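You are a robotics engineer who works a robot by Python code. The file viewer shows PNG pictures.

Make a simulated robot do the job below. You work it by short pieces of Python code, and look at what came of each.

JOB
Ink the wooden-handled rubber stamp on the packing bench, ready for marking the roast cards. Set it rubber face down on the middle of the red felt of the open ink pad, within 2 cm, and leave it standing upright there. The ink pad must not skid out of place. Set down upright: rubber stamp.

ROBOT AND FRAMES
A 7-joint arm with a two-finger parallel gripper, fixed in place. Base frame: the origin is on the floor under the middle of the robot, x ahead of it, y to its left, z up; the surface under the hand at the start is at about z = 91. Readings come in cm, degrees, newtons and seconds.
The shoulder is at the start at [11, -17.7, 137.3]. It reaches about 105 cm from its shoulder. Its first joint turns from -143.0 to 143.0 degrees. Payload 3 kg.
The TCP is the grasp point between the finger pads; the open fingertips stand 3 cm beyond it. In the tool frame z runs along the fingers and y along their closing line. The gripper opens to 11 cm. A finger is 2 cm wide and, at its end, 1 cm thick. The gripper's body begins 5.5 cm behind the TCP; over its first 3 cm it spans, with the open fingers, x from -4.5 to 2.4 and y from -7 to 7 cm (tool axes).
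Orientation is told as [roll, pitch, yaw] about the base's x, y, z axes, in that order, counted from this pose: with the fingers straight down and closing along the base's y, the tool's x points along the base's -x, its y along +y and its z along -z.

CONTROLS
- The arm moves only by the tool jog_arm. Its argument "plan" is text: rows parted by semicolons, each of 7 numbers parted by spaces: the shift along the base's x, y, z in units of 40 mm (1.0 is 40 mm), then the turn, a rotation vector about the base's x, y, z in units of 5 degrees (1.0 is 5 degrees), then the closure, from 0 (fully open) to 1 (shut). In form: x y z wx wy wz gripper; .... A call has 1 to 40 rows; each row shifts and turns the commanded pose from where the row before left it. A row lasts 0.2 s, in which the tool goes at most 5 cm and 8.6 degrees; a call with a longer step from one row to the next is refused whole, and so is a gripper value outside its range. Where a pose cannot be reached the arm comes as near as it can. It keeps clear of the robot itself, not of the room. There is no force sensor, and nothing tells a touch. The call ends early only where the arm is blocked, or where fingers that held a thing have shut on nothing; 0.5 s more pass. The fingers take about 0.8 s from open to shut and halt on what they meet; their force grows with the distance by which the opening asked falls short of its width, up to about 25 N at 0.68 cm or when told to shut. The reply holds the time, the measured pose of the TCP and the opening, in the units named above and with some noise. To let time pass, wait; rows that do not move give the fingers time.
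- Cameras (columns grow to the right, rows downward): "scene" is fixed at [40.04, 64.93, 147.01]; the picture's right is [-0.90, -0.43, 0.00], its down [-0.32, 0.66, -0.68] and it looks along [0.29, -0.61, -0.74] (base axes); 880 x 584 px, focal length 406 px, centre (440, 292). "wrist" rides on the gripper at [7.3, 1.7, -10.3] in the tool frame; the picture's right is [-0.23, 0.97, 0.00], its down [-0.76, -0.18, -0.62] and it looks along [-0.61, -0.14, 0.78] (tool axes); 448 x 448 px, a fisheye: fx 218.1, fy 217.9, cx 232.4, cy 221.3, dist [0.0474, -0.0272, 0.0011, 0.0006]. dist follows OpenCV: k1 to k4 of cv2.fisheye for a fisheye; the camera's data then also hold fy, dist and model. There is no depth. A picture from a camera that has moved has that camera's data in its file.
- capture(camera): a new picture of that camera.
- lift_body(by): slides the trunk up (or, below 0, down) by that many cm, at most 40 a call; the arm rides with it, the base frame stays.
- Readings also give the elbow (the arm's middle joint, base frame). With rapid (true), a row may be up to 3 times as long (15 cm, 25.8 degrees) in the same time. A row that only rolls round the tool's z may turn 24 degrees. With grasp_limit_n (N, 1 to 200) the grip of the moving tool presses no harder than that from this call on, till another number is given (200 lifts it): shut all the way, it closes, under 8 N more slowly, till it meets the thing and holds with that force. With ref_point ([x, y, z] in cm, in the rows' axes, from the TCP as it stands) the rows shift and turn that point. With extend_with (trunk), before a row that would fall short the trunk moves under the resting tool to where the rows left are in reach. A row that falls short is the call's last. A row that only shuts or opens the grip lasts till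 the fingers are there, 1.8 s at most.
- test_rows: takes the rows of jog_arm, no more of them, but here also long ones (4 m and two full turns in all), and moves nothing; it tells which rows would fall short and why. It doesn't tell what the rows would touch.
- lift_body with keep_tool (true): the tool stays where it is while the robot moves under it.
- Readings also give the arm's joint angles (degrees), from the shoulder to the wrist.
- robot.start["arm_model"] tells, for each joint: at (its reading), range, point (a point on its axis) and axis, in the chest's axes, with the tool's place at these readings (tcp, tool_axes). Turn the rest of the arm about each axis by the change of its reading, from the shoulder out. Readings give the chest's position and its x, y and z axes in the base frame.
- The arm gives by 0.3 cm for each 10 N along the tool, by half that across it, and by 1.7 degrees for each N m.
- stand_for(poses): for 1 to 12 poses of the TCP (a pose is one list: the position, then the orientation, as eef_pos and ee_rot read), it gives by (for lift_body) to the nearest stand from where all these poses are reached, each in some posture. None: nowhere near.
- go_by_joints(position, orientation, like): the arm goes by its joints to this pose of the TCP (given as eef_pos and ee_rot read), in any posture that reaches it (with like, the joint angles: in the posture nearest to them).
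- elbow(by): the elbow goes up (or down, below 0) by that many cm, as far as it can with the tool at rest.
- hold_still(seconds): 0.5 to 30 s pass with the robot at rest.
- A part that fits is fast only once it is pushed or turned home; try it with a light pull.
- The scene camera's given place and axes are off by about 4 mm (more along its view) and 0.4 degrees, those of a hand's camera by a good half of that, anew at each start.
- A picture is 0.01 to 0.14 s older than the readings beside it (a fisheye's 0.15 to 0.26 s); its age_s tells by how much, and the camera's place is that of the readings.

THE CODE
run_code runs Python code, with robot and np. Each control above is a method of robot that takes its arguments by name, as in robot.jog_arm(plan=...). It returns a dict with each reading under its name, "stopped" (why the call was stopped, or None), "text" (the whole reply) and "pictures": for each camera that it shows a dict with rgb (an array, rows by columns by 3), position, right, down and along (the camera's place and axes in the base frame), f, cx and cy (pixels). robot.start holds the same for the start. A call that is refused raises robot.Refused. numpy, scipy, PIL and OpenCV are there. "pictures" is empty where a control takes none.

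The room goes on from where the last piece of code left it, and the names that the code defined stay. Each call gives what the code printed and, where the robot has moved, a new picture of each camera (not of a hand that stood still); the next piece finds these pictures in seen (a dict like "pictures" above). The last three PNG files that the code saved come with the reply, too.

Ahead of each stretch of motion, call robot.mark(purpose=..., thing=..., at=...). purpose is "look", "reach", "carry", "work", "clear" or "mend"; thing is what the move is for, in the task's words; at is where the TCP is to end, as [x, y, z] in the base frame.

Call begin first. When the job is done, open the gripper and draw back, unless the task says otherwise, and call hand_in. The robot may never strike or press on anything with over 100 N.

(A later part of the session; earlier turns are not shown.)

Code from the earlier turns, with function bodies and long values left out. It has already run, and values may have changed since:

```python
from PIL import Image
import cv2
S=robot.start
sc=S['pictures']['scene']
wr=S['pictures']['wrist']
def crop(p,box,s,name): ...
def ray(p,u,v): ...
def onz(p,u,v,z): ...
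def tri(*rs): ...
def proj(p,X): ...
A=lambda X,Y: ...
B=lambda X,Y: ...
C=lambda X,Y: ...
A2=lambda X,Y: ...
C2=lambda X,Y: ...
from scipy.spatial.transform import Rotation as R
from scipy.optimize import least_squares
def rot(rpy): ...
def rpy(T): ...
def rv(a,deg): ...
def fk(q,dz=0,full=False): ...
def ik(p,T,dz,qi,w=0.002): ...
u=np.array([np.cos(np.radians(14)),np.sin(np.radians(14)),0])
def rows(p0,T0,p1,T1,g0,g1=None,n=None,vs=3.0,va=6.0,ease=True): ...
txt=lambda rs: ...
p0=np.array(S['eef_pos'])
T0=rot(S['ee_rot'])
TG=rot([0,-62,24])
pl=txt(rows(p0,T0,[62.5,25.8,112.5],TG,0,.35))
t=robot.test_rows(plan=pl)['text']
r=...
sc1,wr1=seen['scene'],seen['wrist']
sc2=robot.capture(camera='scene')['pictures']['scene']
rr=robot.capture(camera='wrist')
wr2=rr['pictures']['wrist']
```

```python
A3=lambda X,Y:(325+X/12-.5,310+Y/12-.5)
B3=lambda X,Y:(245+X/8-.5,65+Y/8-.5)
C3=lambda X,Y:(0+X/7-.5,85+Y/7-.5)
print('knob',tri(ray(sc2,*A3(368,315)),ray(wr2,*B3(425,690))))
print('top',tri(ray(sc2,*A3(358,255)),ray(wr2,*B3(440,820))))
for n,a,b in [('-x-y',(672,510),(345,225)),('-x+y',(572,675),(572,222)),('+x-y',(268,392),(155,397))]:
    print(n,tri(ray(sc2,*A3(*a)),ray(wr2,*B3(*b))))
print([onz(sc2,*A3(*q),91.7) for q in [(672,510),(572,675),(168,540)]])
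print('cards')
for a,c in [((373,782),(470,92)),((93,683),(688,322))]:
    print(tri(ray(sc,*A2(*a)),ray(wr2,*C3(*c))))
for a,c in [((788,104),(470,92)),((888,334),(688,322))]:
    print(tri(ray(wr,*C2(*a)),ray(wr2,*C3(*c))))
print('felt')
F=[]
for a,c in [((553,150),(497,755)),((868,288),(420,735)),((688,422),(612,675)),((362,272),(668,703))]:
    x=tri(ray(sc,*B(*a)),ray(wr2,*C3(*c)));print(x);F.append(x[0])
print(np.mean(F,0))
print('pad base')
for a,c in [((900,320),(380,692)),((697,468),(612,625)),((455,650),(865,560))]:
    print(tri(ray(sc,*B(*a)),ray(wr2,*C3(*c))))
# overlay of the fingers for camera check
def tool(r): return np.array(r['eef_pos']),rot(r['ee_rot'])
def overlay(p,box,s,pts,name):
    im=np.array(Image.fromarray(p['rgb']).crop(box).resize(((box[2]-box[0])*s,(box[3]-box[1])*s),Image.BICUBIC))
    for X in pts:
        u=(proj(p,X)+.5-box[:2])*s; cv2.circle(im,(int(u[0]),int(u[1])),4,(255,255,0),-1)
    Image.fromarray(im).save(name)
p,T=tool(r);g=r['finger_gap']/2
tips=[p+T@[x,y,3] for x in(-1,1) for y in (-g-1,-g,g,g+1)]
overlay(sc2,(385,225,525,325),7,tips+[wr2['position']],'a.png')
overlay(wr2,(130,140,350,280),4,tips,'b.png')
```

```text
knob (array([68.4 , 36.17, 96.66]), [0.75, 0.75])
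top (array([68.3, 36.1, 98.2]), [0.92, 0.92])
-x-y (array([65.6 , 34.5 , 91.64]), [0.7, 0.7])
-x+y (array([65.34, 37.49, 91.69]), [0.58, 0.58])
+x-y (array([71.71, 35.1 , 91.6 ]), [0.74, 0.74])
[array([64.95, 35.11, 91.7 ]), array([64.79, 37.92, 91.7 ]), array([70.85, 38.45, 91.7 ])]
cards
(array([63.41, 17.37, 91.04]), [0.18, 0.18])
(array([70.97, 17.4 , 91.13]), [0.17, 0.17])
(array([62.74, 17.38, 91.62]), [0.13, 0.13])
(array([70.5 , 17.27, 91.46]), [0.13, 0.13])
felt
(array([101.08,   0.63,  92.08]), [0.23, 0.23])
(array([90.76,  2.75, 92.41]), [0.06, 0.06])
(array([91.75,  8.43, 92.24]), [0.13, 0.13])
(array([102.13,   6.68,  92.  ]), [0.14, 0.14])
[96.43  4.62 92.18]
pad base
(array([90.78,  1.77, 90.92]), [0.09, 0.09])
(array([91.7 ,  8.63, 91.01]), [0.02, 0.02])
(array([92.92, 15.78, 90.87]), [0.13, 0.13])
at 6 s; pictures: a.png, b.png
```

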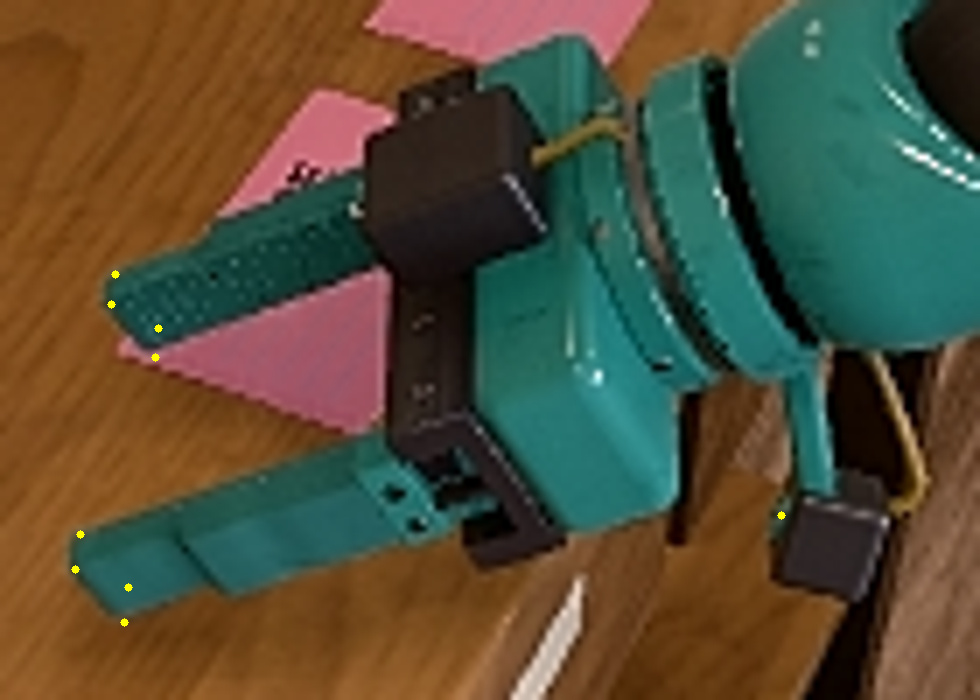

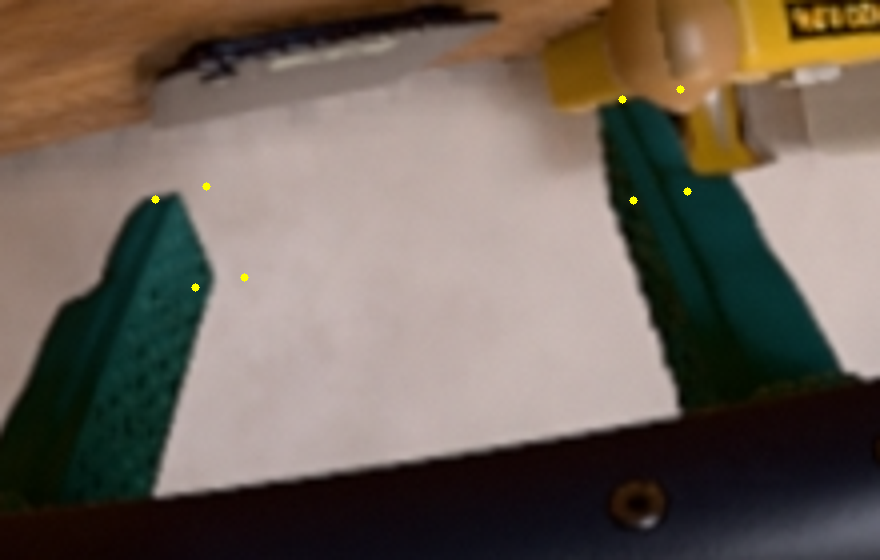

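```python
sc3=robot.capture(camera='scene')['pictures']['scene']; wr3=robot.capture(camera='wrist')['pictures']['wrist']
print(np.abs(sc3['rgb'][310:380,325:395].astype(int)-sc2['rgb'][310:380,325:395]).mean(),np.abs(wr3['rgb'][65:185,245:345].astype(int)-wr2['rgb'][65:185,245:345]).mean())
for w in (wr1,wr2,wr3): print(w['position'],w['along']*100)
def adj(p,e):
    Bm=np.array([p['right'],p['down'],p['along']]).T
    B2=Bm@R.from_rotvec(e[3:],degrees=True).as_matrix()
    return dict(p,position=p['position']+Bm@e[:3],right=B2[:,0],down=B2[:,1],along=B2[:,2])
A4=lambda X,Y:(385+X/7-.5,225+Y/7-.5)
B4=lambda X,Y:(130+X/4-.5,140+Y/4-.5)
obs={ # name: [(cam,uv,sigma)]
'knob':[(sc2,A3(368,315),.7),(wr2,B3(425,690),1)],
'c1':[(sc2,A3(672,510),1),(wr2,B3(345,225),1.5)],
'c2':[(sc2,A3(572,675),1),(wr2,B3(572,222),1.5)],
'card1':[(sc,A2(373,782),.7),(wr,C2(788,104),.7),(wr2,C3(470,92),.7)],
'card2':[(sc,A2(93,683),.7),(wr,C2(888,334),.7),(wr2,C3(688,322),.7)],
'card3':[(sc,A2(585,459),.7),(wr,C2(415,210),.7)],
'card4':[(sc,A2(637,386),.7),(wr,C2(332,235),.7)],
'card5':[(sc,A2(800,133),.7),(wr,C2(82,320),.7)],
'oknob':[(sc,A(385,300),.7),(wr,C(365,565),.7)],
'oc1':[(sc,A(645,520),1),(wr,C(228,245),1)],
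'oc2':[(sc,A(543,655),1),(wr,C(420,200),1)],
}
for i,(a,c) in enumerate([((553,150),(497,755)),((868,288),(420,735)),((688,422),(612,675)),((362,272),(668,703))]): obs[f'f{i}']=[(sc,B(*a),.8),(wr2,C3(*c),1)]
for i,(a,c) in enumerate([((900,320),(380,692)),((697,468),(612,625)),((455,650),(865,560))]): obs[f'pb{i}']=[(sc,B(*a),1),(wr2,C3(*c),1)]
known=[(sc,A2(630,352),p0+T0@[1,-5.5,3],1),(sc,A2(520,322),p0+T0@[-1,-5.5,3],1),
 (wr,C2(680,197),p0+T0@[1,-5.5,3],2.5),(wr,C2(752,330),p0+T0@[-1,-5.5,3],2.5),
 (wr2,B4(177,192),p+T@[1,-g,3],2),(wr2,B4(214,280),p+T@[-1,-g,3],2),(wr2,B4(598,103),p+T@[1,g,3],2),(wr2,B4(608,205),p+T@[-1,g,3],2),
 (sc2,A4(102,300),p+T@[-1,-g,3],1),(sc2,A4(145,350),p+T@[1,-g,3],1),(sc2,A4(70,535),p+T@[-1,g,3],1),(sc2,A4(115,622),p+T@[1,g+1,3],1)]
def ba():
    names=list(obs); X0=np.array([tri(*[ray(c,*uv) for c,uv,s in obs[n]])[0] for n in names])
    def res(x):
        es,ew=x[:6],x[6:12];X=dict(zip(names,x[13:].reshape(-1,3)));zb=x[12]
        cam=lambda c:adj(c,ew if c.get('model') else es)
        o=[es/[.4,.4,.6,.3,.3,.3],ew/[.25,.25,.3,.25,.25,.25],[(zb-91)/.4]]
        for n in names:
            for c,uv,s in obs[n]: o.append((proj(cam(c),X[n])-uv)/s)
            if n.startswith('card'): o.append([(X[n][2]-zb-.1)/.08])
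            if n.startswith('pb'): o.append([(X[n][2]-zb-.05)/.15])
        for a,b in (('knob','oknob'),('c1','oc1'),('c2','oc2'),('c1','c2'),('f0','f1'),('f1','f2'),('f2','f3')): o.append([(X[a][2]-X[b][2])/.1])
        for c,uv,P,s in known: o.append((proj(cam(c),P)-uv)/s)
        return np.concatenate(o)
    s=least_squares(res,np.r_[np.zeros(12),91,X0.ravel()],loss='soft_l1')
    x=s.x;X=dict(zip(names,x[13:].reshape(-1,3)))
    print(x[:6],x[6:12],x[12],np.sqrt(np.mean(s.fun**2)))
    for n in names: print(n,X[n],[proj(adj(c,x[6:12] if c.get('model') else x[:6]),X[n])-uv for c,uv,_ in obs[n]])
    print([proj(adj(c,x[6:12] if c.get('model') else x[:6]),P)-uv for c,uv,P,_ in known])
    return x[:6],x[6:12],X
es,ew,X=ba()
```

```text
0.8070748299319728 9.847388888888888
[50.4  22.41 99.02] [94.85 26.47 17.37]
[50.4  22.41 99.02] [94.85 26.47 17.37]
[50.4  22.41 99.02] [94.85 26.47 17.37]
[ 0.22 -0.   -0.16 -0.02  0.01  0.13] [ 0.44 -0.05 -0.46 -0.01  0.22 -0.14] 91.00946226614398 1.0546646193228268
knob [68.03 36.08 97.05] [array([-0.13, -5.96]), array([ 0.88, -0.54])]
c1 [65.19 34.39 92.02] [array([-0.35, -5.08]), array([ 1.02, -1.  ])]
c2 [64.87 37.48 92.01] [array([-0.34, -3.56]), array([ 1.5 , -0.52])]
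card1 [63.02 17.51 91.1 ] [array([ 0.51, -0.11]), array([0.24, 0.22]), array([0.05, 0.02])]
card2 [70.75 17.53 91.13] [array([-0.29, -0.1 ]), array([ 0.08, -0.25]), array([-0.12, -0.09])]
card3 [63.06  4.75 91.11] [array([ 0.27, -0.08]), array([0.25, 0.13])]
card4 [63.01  1.38 91.11] [array([ 0.18, -0.3 ]), array([ 0.33, -0.07])]
card5 [ 63.1  -11.23  91.11] [array([ 0.22, -0.38]), array([ 0.5 , -0.12])]
oknob [66.78 28.7  97.07] [array([-0.23,  0.4 ]), array([-0.41,  0.  ])]
oc1 [63.96 27.18 92.04] [array([-0.6 ,  0.48]), array([-0.78, -0.18])]
oc2 [63.97 30.06 92.04] [array([-0.23,  1.2 ]), array([-0.86,  0.25])]
f0 [100.5    1.02  92.38] [array([ 0.18, -0.19]), array([0.41, 0.07])]
f1 [90.57  2.8  92.39] [array([-0.38,  0.34]), array([-0.81, -0.19])]
f2 [91.38  8.64 92.38] [array([-0.12,  0.18]), array([-0.22,  0.11])]
f3 [101.49   7.06  92.35] [array([0.04, 0.06]), array([0.15, 0.69])]
pb0 [90.41  1.99 91.06] [array([-0.18,  0.27]), array([-0.17,  0.2 ])]
pb1 [91.36  8.85 91.08] [array([-0.42,  0.82]), array([-0.54,  0.28])]
pb2 [92.46 16.04 91.05] [array([-0.08,  0.34]), array([-0.14,  0.36])]
[array([0.96, 0.48]), array([0.72, 0.18]), array([-0.73, -2.19]), array([-0.74, -0.44]), array([2.24, 0.29]), array([2.3 , 0.08]), array([-2.43,  1.4 ]), array([-1.75,  0.47]), array([-0.02,  0.57]), array([0.11, 1.08]), array([ 0.13, -0.16]), array([-0.02, -0.09])]
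at 6 s; pictures: none, as the robot has not moved
```

```python
import time; time.sleep(1)
sc4=robot.capture(camera='scene')['pictures']['scene']; wr4=robot.capture(camera='wrist')['pictures']['wrist']
print(np.abs(sc4['rgb'][310:380,325:395].astype(int)-sc2['rgb'][310:380,325:395]).mean(),np.abs(wr3['rgb'][65:185,245:345].astype(int)-wr4['rgb'][65:185,245:345]).mean(),np.abs(wr2['rgb'][85:205,0:140].astype(int)-wr4['rgb'][85:205,0:140]).mean())
crop(sc4,(325,310,395,380),12,'a.png')
crop(wr4,(245,65,345,185),8,'b.png')
crop(wr4,(0,85,140,205),7,'c.png')
```

```text
0.8119727891156463 4.70725 4.8996031746031745
at 6 s; pictures: a.png, b.png, c.png
```

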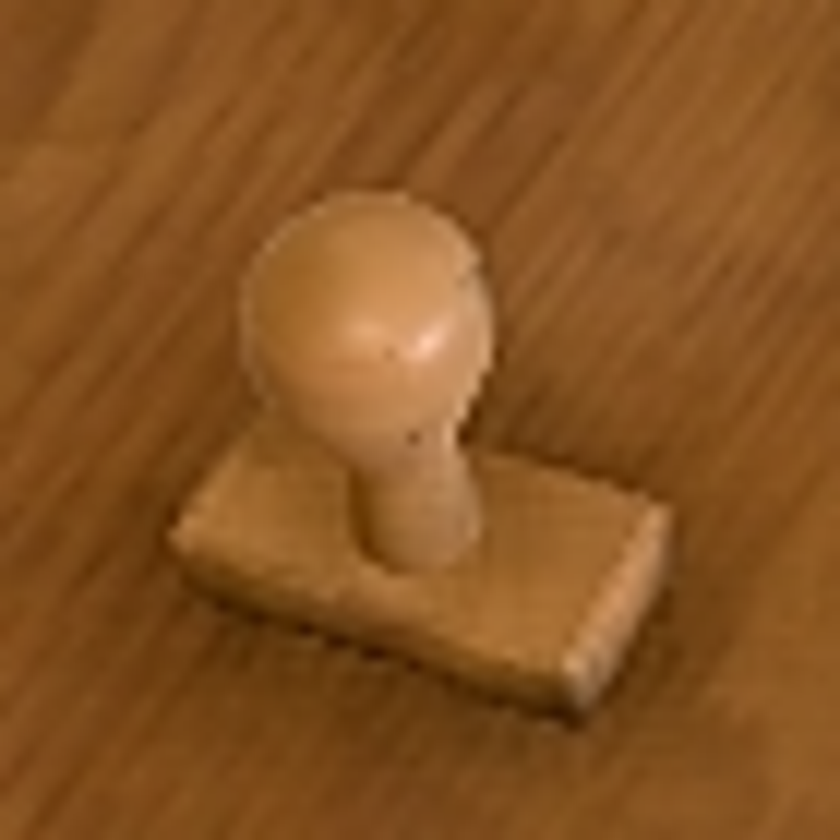

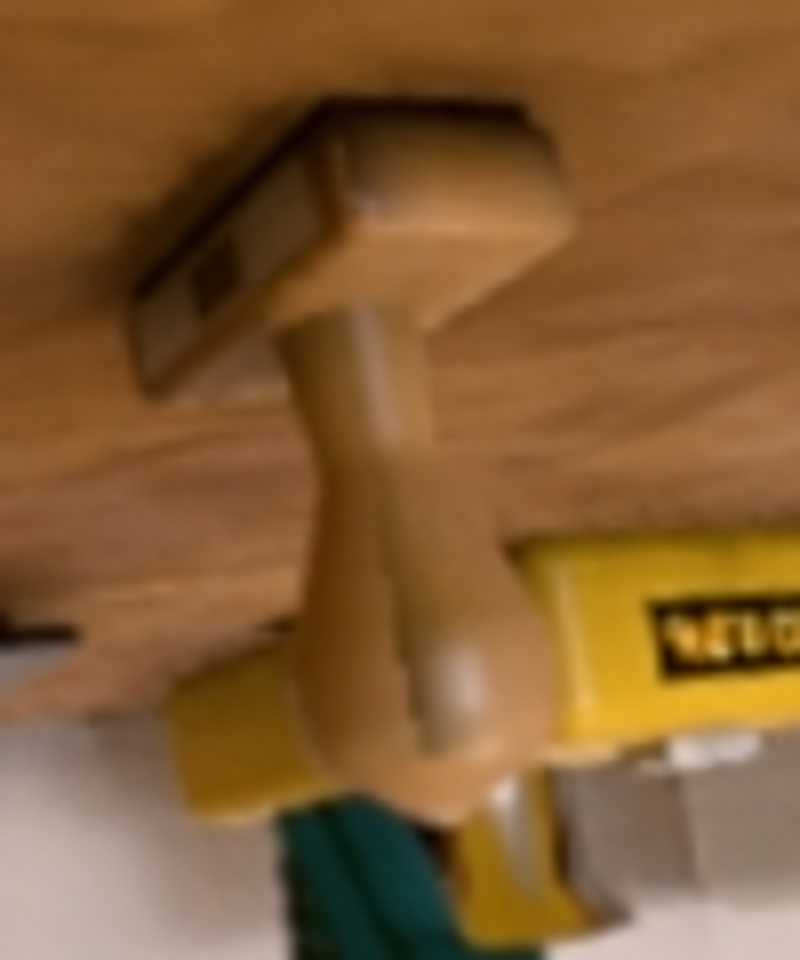

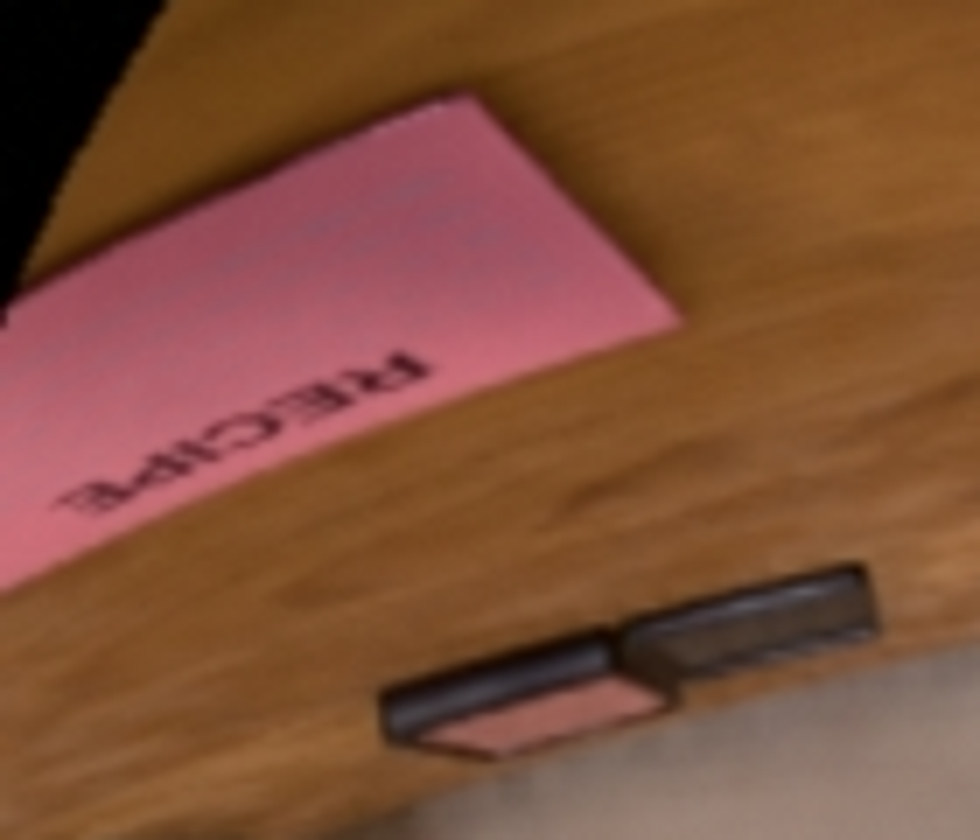

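```python
r=robot.hold_still(seconds=1.0);print(r['text'])
sc5=robot.capture(camera='scene')['pictures']['scene']; wr5=robot.capture(camera='wrist')['pictures']['wrist']
crop(sc5,(315,310,395,390),11,'a.png')
crop(wr5,(245,65,345,185),8,'b.png')
crop(wr5,(0,85,140,205),7,'c.png')
```

```text
t: 7.3
eef_pos: [62.33, 25.86, 100.62]
ee_rot: [0.2, -62.3, 23.7]
finger_gap: 7.27
joint angles: [-32.8, 13.8, -28.2, 26.7, -60.4, -25.8, -8.3]
elbow: [26.67, 13.48, 97.71]
trunk travel left (down, up): [-55.9, 33.1]
chest position: [0.18, 0.01, 116.86]
chest axes: [[1.0, 0.0, -0.0012], [0.0, 1.0, 0.0], [0.0012, 0.0, 1.0]]
at 7 s; pictures: scene, wrist, a.png, b.png, c.png
```

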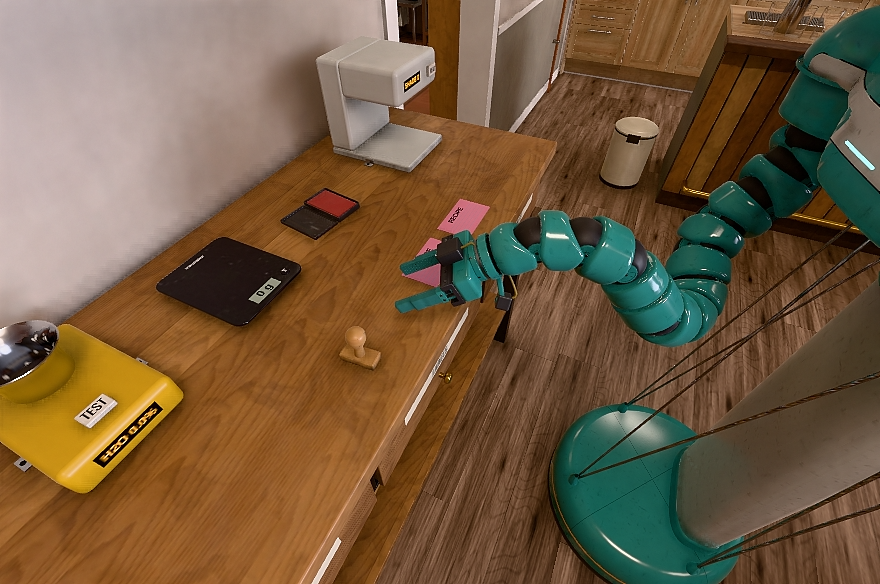

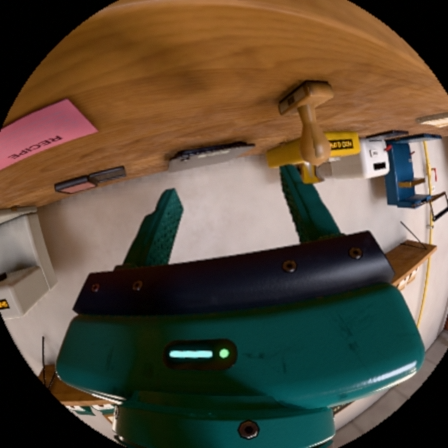

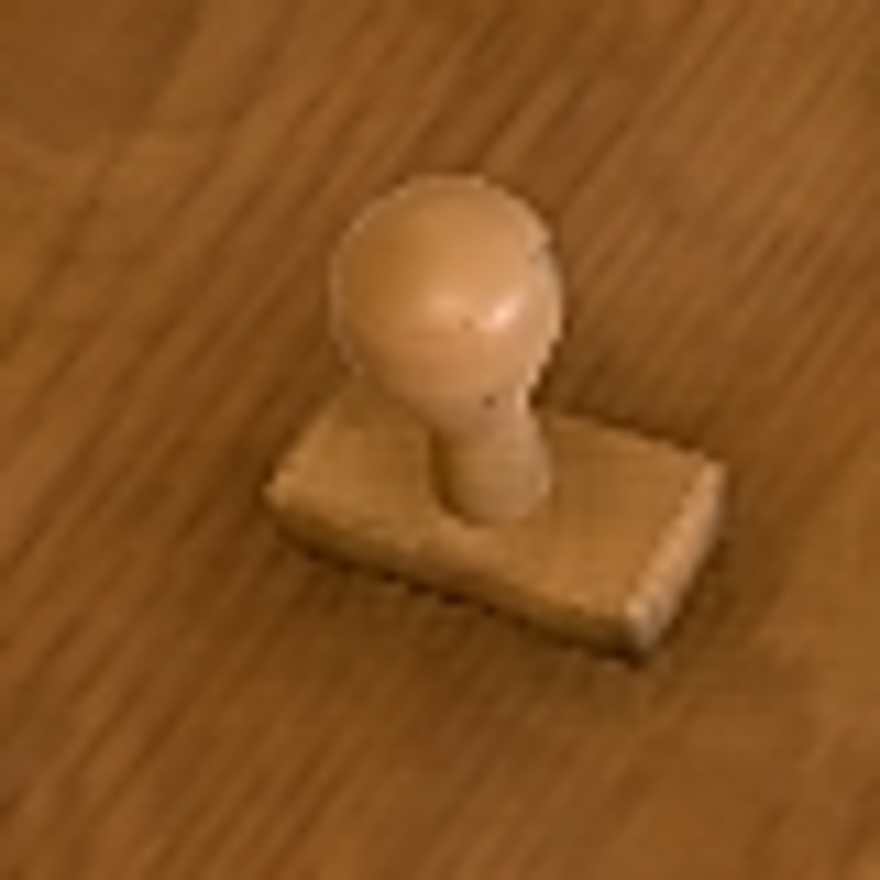

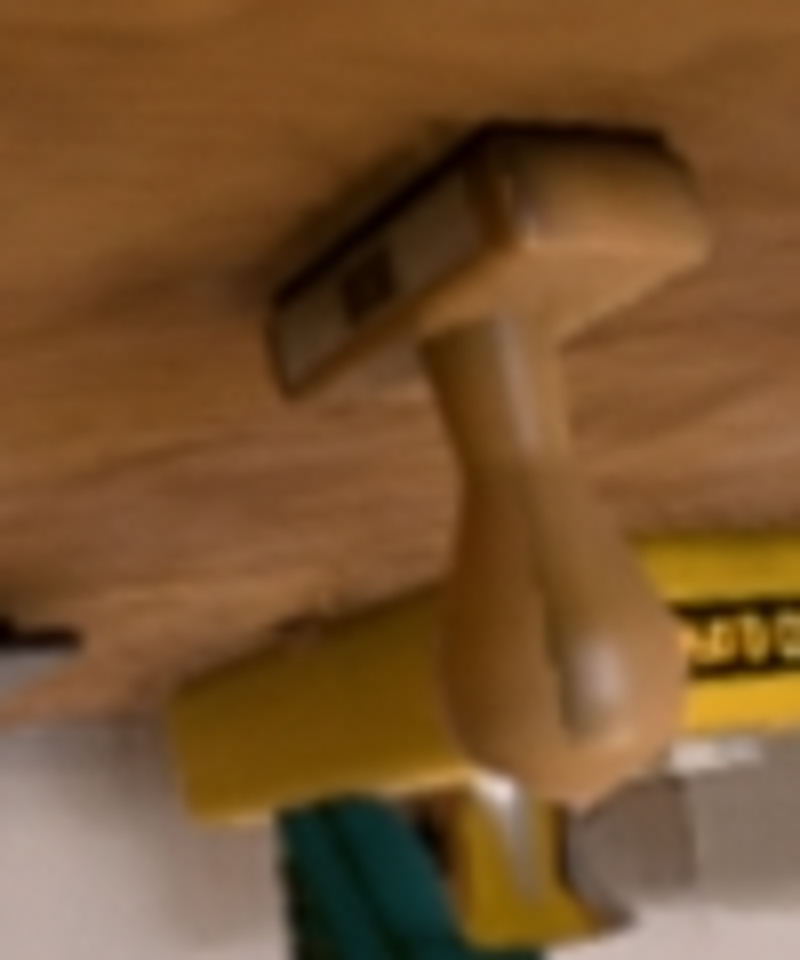

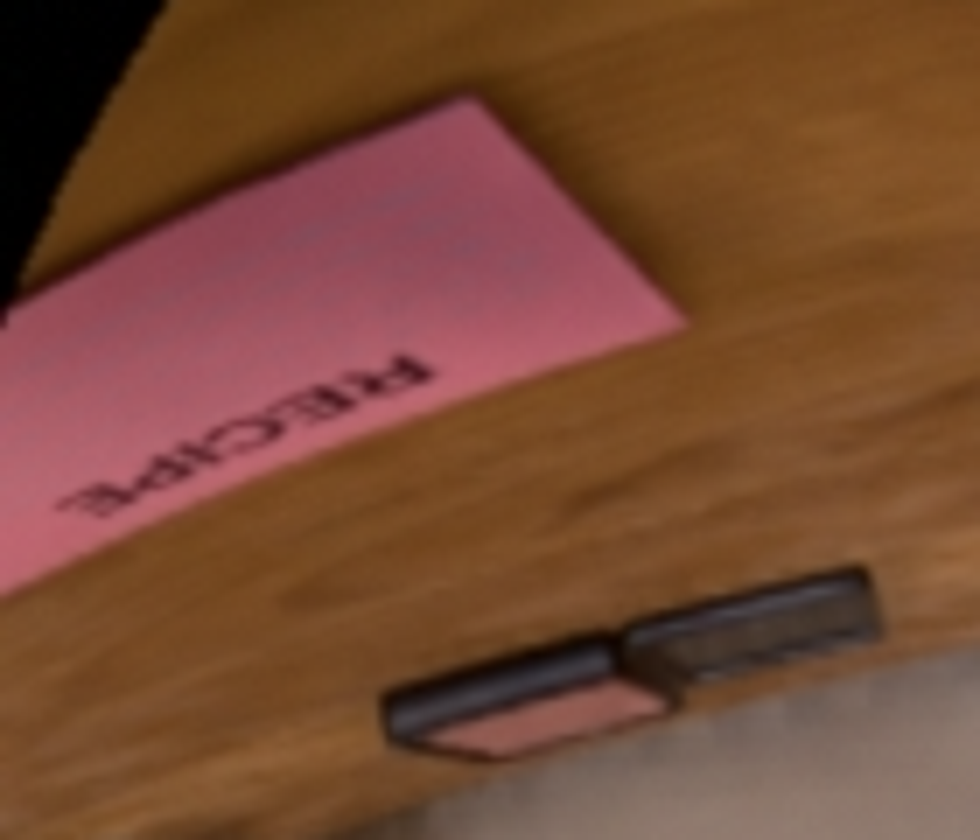

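```python
print(wr5['position'])
obs['knob']=[(sc2,A3(368,315),.7),(wr5,B3(567,682),1)]
obs['c1']=[(sc2,A3(672,510),1),(wr5,B3(520,245),1.5)]
obs['c2']=[(sc2,A3(572,675),1),(wr5,B3(708,250),1.5)]
obs['card1'].append((wr5,C3(473,93),.7));obs['card2'].append((wr5,C3(692,325),.7))
es,ew,X=ba()
SC=adj(sc5,es);W5=adj(wr5,ew)
K=X['knob'];FC=np.mean([X[f'f{i}'] for i in range(4)],0)
zc=X['c1'][2]
c=[onz(SC,*A3(*q),zc) for q in [(672,510),(572,675),(168,540)]];print(c,(c[0]+c[2])/2,np.degrees(np.arctan2(*(c[2]-c[1])[1::-1])))
c4=onz(W5,*B3(292,398),zc);print(c4,np.degrees(np.arctan2(*(c4-X['c1'])[1::-1])))
print('felt',FC,np.degrees(np.arctan2(*(X['f0']+X['f3']-X['f1']-X['f2'])[1::-1])))
for q in [(580,808),(567,682),(520,470),(492,335)]:
    o,d=ray(W5,*B3(*q)); s=np.linalg.norm((K-o)[:2])/np.linalg.norm(d[:2]); print(q,o+s*d)
print('width',np.linalg.norm(ray(W5,*B3(443,690))[1]-ray(W5,*B3(690,670))[1])*np.linalg.norm(K-W5['position']))
print('edge',[onz(SC,*q,91) for q in [(556,143),(480,280),(400,430),(310,560)]])
```

```text
[50.41 22.4  98.99]
[ 0.32  0.01 -0.1  -0.03 -0.05 -0.06] [ 0.37 -0.08 -0.19 -0.03  0.31 -0.13] 91.19152014271218 0.3769944551777437
knob [67.11 37.24 97.31] [array([0.06, 0.26]), array([-0.24,  0.24])]
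c1 [64.25 35.61 92.74] [array([-0.16, -0.16]), array([ 0.09, -0.53])]
c2 [64.09 38.35 92.73] [array([-0.09, -0.26]), array([ 0.29, -0.08])]
card1 [62.98 17.68 91.3 ] [array([ 0.22, -0.28]), array([0.3 , 0.17]), array([ 0.13, -0.16]), array([-0.15,  0.05])]
card2 [70.64 17.7  91.31] [array([-0.29, -0.26]), array([ 0.16, -0.29]), array([ 0.14, -0.01]), array([-0.28, -0.14])]
card3 [63.02  5.02 91.29] [array([0.1 , 0.04]), array([0.05, 0.1 ])]
card4 [62.97  1.68 91.29] [array([ 0.02, -0.13]), array([ 0.1 , -0.07])]
card5 [ 63.08 -10.83  91.29] [array([ 0.1, -0.1]), array([ 0.15, -0.01])]
oknob [66.62 28.8  97.31] [array([-0.06, -0.11]), array([ 0.02, -0.12])]
oc1 [63.66 27.46 92.73] [array([-0.28, -0.48]), array([ 0.09, -0.52])]
oc2 [63.69 30.26 92.72] [array([ 0.06, -0.03]), array([0.06, 0.03])]
f0 [100.35   1.32  92.47] [array([ 0.19, -0.21]), array([0.44, 0.05])]
f1 [90.46  3.07 92.48] [array([-0.41,  0.36]), array([-0.89, -0.2 ])]
f2 [91.25  8.88 92.47] [array([-0.1 ,  0.15]), array([-0.2 ,  0.06])]
f3 [101.32   7.33  92.44] [array([ 0.08, -0.01]), array([0.25, 0.61])]
pb0 [90.22  2.34 91.22] [array([-0.13,  0.31]), array([-0.11,  0.39])]
pb1 [91.17  9.12 91.25] [array([-0.32,  0.72]), array([-0.38,  0.43])]
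pb2 [92.26 16.24 91.2 ] [array([0.07, 0.09]), array([0.1 , 0.45])]
[array([0.87, 0.39]), array([0.64, 0.04]), array([-1.51, -2.35]), array([-1.33, -0.25]), array([1.89, 0.08]), array([2.12, 0.26]), array([-0.89,  0.84]), array([-0.29,  0.36]), array([-0.12,  0.31]), array([0.01, 0.85]), array([-0.13, -0.4 ]), array([-0.31, -0.31])]
[array([64.21, 35.63, 92.74]), array([64.05, 38.39, 92.74]), array([70.  , 38.92, 92.74])] [67.11 37.27 92.74] 5.059600837036104
[69.82 35.98 92.74] 3.841814423772855
felt [95.85  5.15 92.47] -9.378189292283649
(580, 808) [67.17 37.17 98.85]
(567, 682) [67.09 37.27 97.3 ]
(520, 470) [67.1  37.25 94.59]
(492, 335) [67.06 37.3  92.83]
width 3.0697490212624903
edge [array([ 56.94, -47.57,  91.  ]), array([56.31, 12.15, 91.  ]), array([55.55, 44.96, 91.  ]), array([57.32, 63.21, 91.  ])]
at 7 s; pictures: none, as the robot has not moved
```

```python
def curve(P,T0,T1,g0,g1,n):
    from math import comb
    P=np.array(P,float);m=len(P)-1
    tt=np.linspace(0,1,400);c=sum(comb(m,i)*(tt**i*(1-tt)**(m-i))[:,None]*P[i] for i in range(m+1))
    L=np.r_[0,np.cumsum(np.linalg.norm(np.diff(c,axis=0),axis=1))]
    s=(1-np.cos(np.linspace(0,np.pi,n+1)))/2
    pts=np.array([np.interp(s*L[-1],L,c[:,k]) for k in range(3)]).T
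    w=R.from_matrix(T1@T0.T).as_rotvec(degrees=True)
    return [np.r_[(pts[i+1]-pts[i])/4,w*(s[i+1]-s[i])/5,g0+(g1-g0)*s[i+1]] for i in range(n)],pts
pc=np.array([62.37,25.92,100.65]);Tc=rot(r['ee_rot'])
T1=rot([0,-62,30]);zt=T1[:,2]
G=K-0.7*zt
rs,pts=curve([pc,K-9*zt+[0,1,-1],K-6*zt,G],Tc,T1,.35,.35,10);print(pts)
t=robot.test_rows(plan=txt(rs)+"; 0 0 1.2 0 0 0 .35; 7.15 -8 0 0 0 -2.8 .35; 0 0 -0.9 0 0 0 .35")['text'];print(t)
if t.startswith('every'):
    robot.mark(purpose='reach',thing='rubber stamp',at=G.round(1).tolist())
    r=robot.jog_arm(plan=txt(rs));print(r['text'],G)
    s6=robot.capture(camera='scene')['pictures']['scene']; w6=robot.capture(camera='wrist')['pictures']['wrist']
    p,T=tool(r)
    overlay(adj(s6,es),(305,290,445,400),7,[K,p+T@[0,0,.7]],'a.png')
    overlay(adj(w6,ew),(130,60,350,280),4,[K,p+T@[0,0,.7]],'b.png')
```

```text
[[ 62.37  25.92 100.65]
 [ 62.29  26.25 100.65]
 [ 62.06  27.22 100.63]
 [ 61.76  28.75 100.59]
 [ 61.56  30.69 100.49]
 [ 61.78  32.82 100.24]
 [ 62.86  34.59  99.68]
 [ 64.32  35.66  98.93]
 [ 65.53  36.35  98.26]
 [ 66.31  36.78  97.8 ]
 [ 66.57  36.93  97.64]]
every row is in reach
t: 9.5
eef_pos: [66.74, 36.77, 97.61]
ee_rot: [-0.3, -62.1, 30.2]
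finger_gap: 7.27
joint angles: [-23.0, 18.0, -25.0, 16.9, -48.4, -22.2, 12.4]
elbow: [34.13, 13.5, 98.31]
joints allow a turn about the tool's z of: [160.0, -190.0]
trunk travel left (down, up): [-55.9, 33.1]
chest position: [0.22, 0.03, 116.86]
chest axes: [[1.0, 0.0, -0.0016], [0.0, 1.0, -0.0002], [0.0016, 0.0002, 1.0]] [66.57 36.93 97.64]
at 10 s; pictures: scene, wrist, a.png, b.png
```

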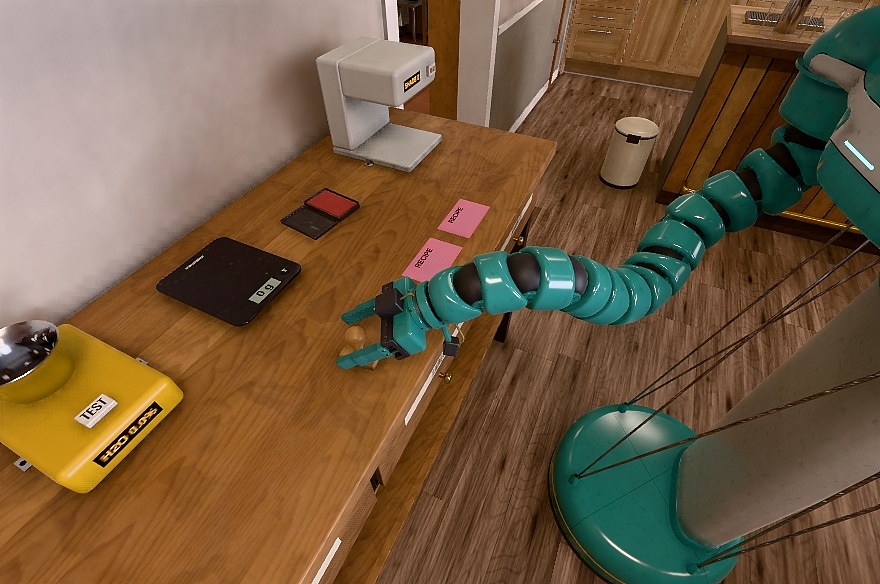

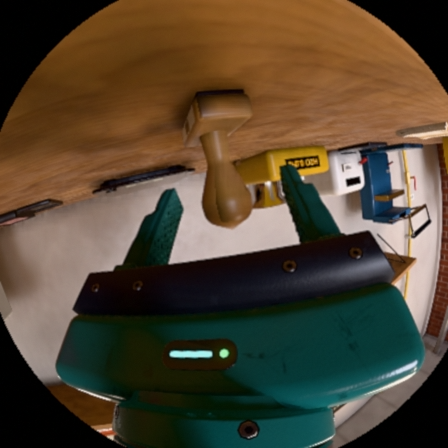

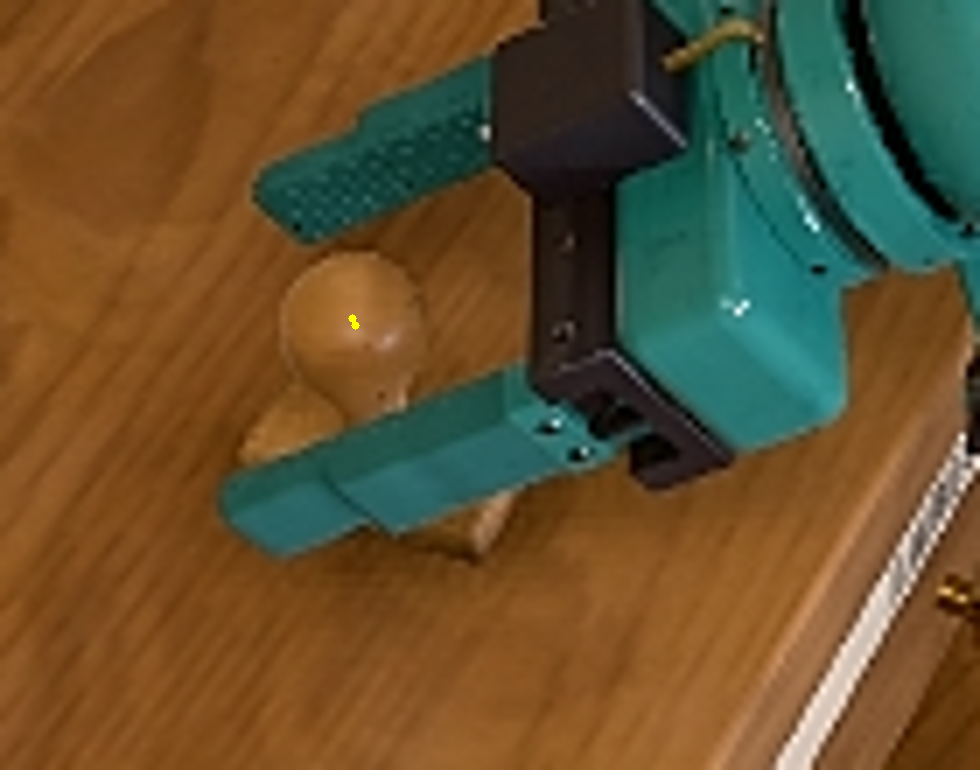

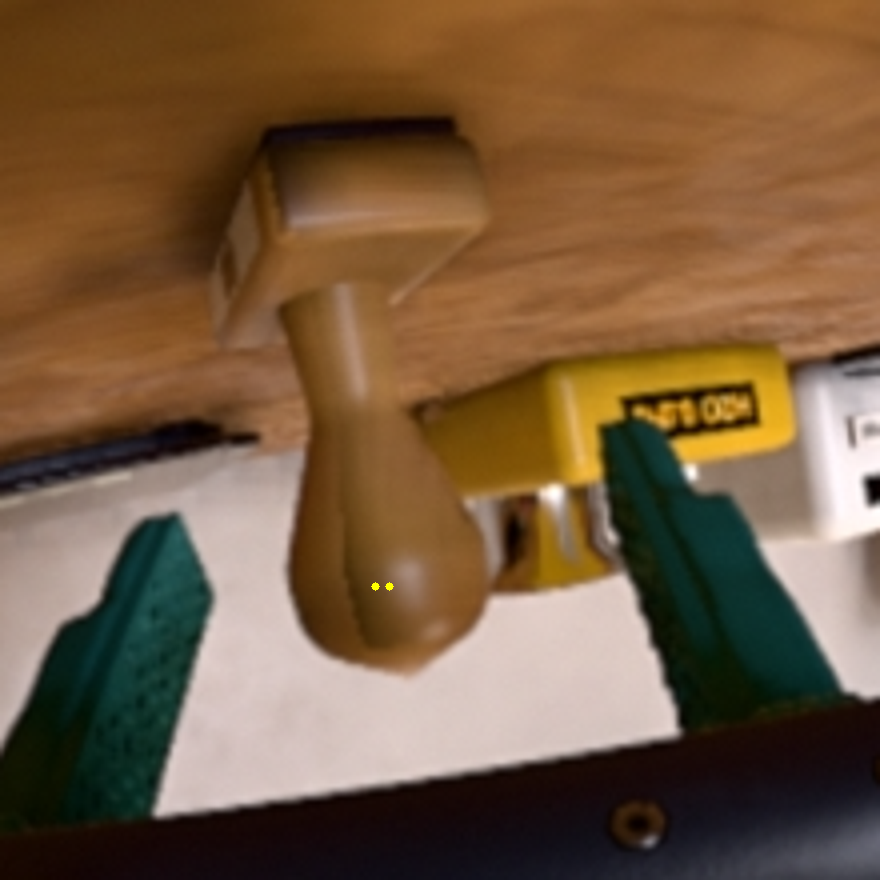

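```python
robot.mark(purpose='reach',thing='rubber stamp',at=G.round(1).tolist())
r=robot.jog_arm(plan="0 0 0 0 0 0 1",grasp_limit_n=15);print(r['text'])
s7=robot.capture(camera='scene')['pictures']['scene']; w7=robot.capture(camera='wrist')['pictures']['wrist']
p,T=tool(r);rg=r
overlay(adj(s7,es),(305,290,445,400),7,[K],'a.png')
overlay(adj(w7,ew),(130,60,350,280),4,[K],'b.png')
```

```text
t: 11.7
eef_pos: [66.69, 36.81, 97.6]
ee_rot: [0.1, -61.8, 30.0]
finger_gap: 3.01
joint angles: [-22.9, 18.1, -25.0, 16.9, -48.2, -22.4, 12.5]
elbow: [34.47, 13.59, 98.25]
joints allow a turn about the tool's z of: [160.0, -190.0]
trunk travel left (down, up): [-55.9, 33.1]
chest position: [0.22, 0.03, 116.86]
chest axes: [[1.0, 0.0, -0.0016], [0.0, 1.0, -0.0002], [0.0016, 0.0002, 1.0]]
at 12 s; pictures: scene, wrist, a.png, b.png
```

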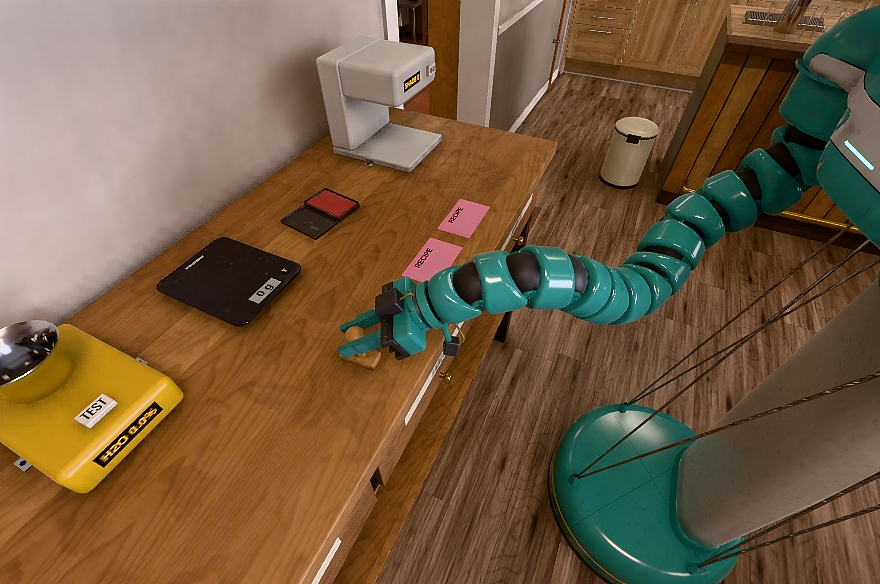

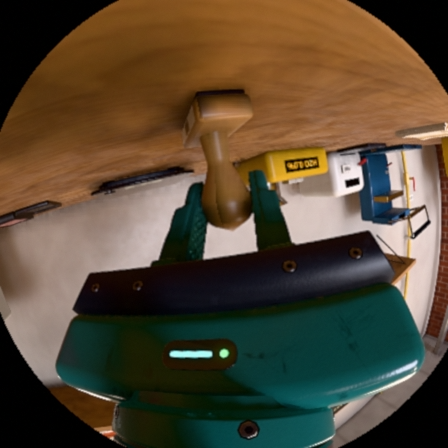

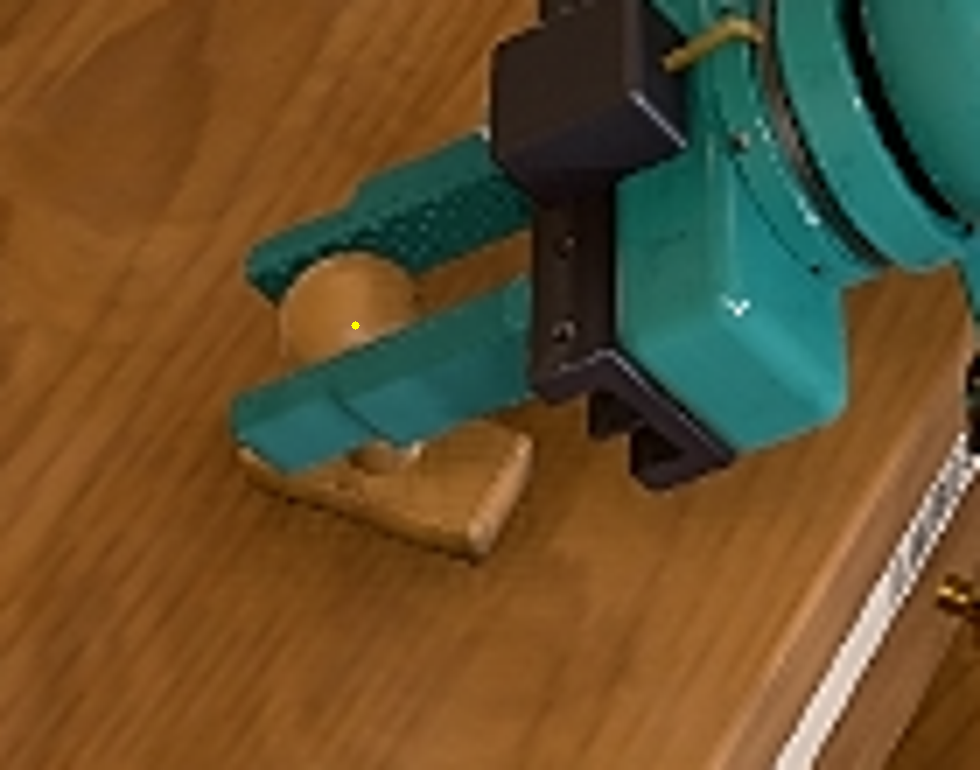

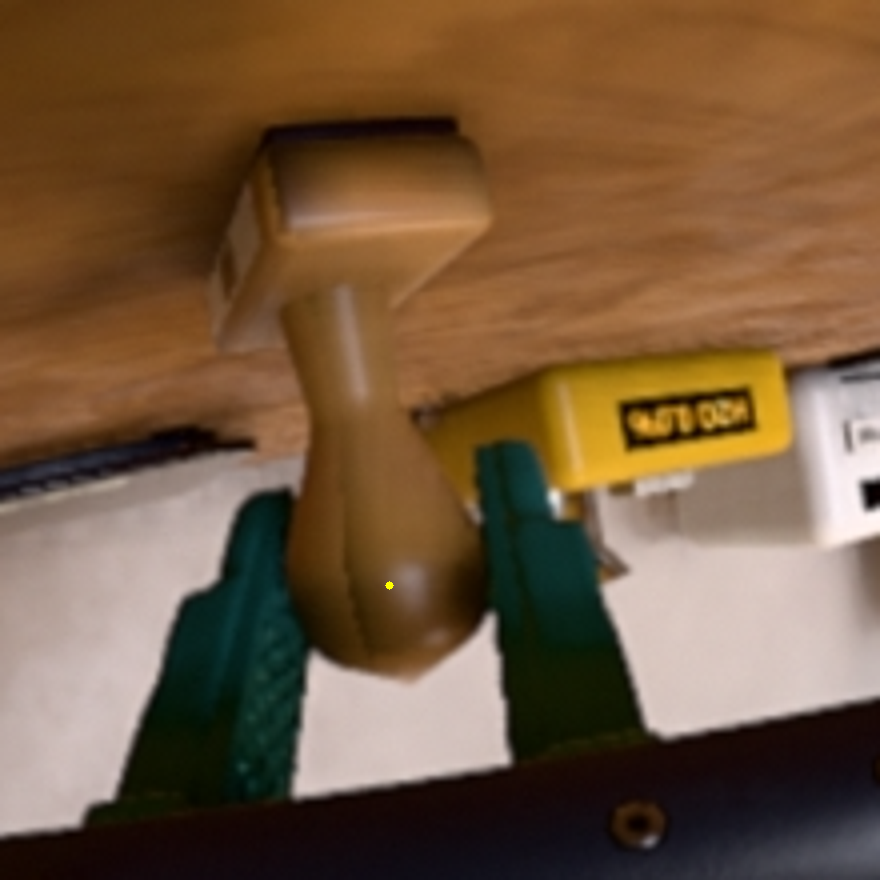

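```python
T2=rot([0,-62,16]);z2=T2[:,2]
PL=np.r_[(FC-0.7*z2)[:2],97.6+FC[2]-91.19]
HV=PL+[0,0,2.5]
pc=np.array([66.7,36.8,97.6])
rs,pts=curve([pc,pc+[0,0,9],pc+[3,-3,7],HV+[-3,3,3],HV+[0,0,3],HV],T1,T2,1,1,20);print(pts,PL)
t=robot.test_rows(plan=txt(rs)+"; 0 0 -0.7 0 0 0 1")['text'];print(t)
if t.startswith('every'):
    robot.mark(purpose='carry',thing='rubber stamp',at=PL.round(1).tolist())
    r=robot.jog_arm(plan=txt(rs));print(r['text'])
    s8=robot.capture(camera='scene')['pictures']['scene']; w8=robot.capture(camera='wrist')['pictures']['wrist']
    p,T=tool(r)
    FP=[X[f'f{i}'] for i in range(4)]+[FC]
    overlay(adj(s8,es),(270,135,390,245),8,FP+[p+T@[0,0,.7]],'a.png')
    overlay(adj(w8,ew),(110,20,350,260),4,FP+[p+T@[0,0,.7]],'b.png')
```

```text
[[ 66.7   36.8   97.6 ]
 [ 66.7   36.8   97.89]
 [ 66.73  36.77  98.76]
 [ 66.88  36.61 100.17]
 [ 67.51  35.93 101.87]
 [ 68.88  34.42 103.15]
 [ 70.72  32.38 103.86]
 [ 72.83  30.03 104.24]
 [ 75.13  27.45 104.43]
 [ 77.54  24.74 104.51]
 [ 80.02  21.96 104.5 ]
 [ 82.5   19.18 104.45]
 [ 84.92  16.47 104.35]
 [ 87.21  13.89 104.21]
 [ 89.33  11.52 104.03]
 [ 91.22   9.41 103.8 ]
 [ 92.83   7.62 103.49]
 [ 94.11   6.21 103.07]
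 [ 94.97   5.28 102.43]
 [ 95.24   4.99 101.67]
 [ 95.25   4.98 101.38]] [95.25  4.98 98.88]
every row is in reach
t: 16.9
eef_pos: [95.2, 5.02, 101.42]
ee_rot: [0.2, -62.2, 16.1]
finger_gap: 3.01
joint angles: [4.8, 26.7, -14.1, 8.1, -10.4, -17.1, 5.5]
elbow: [55.53, -8.0, 106.59]
joints allow a turn about the tool's z of: [200.0, -190.0]
trunk travel left (down, up): [-55.9, 33.1]
chest position: [0.27, -0.02, 116.78]
chest axes: [[1.0, 0.0, -0.0025], [0.0, 1.0, 0.0008], [0.0025, -0.0008, 1.0]]
at 17 s; pictures: scene, wrist, a.png, b.png
```

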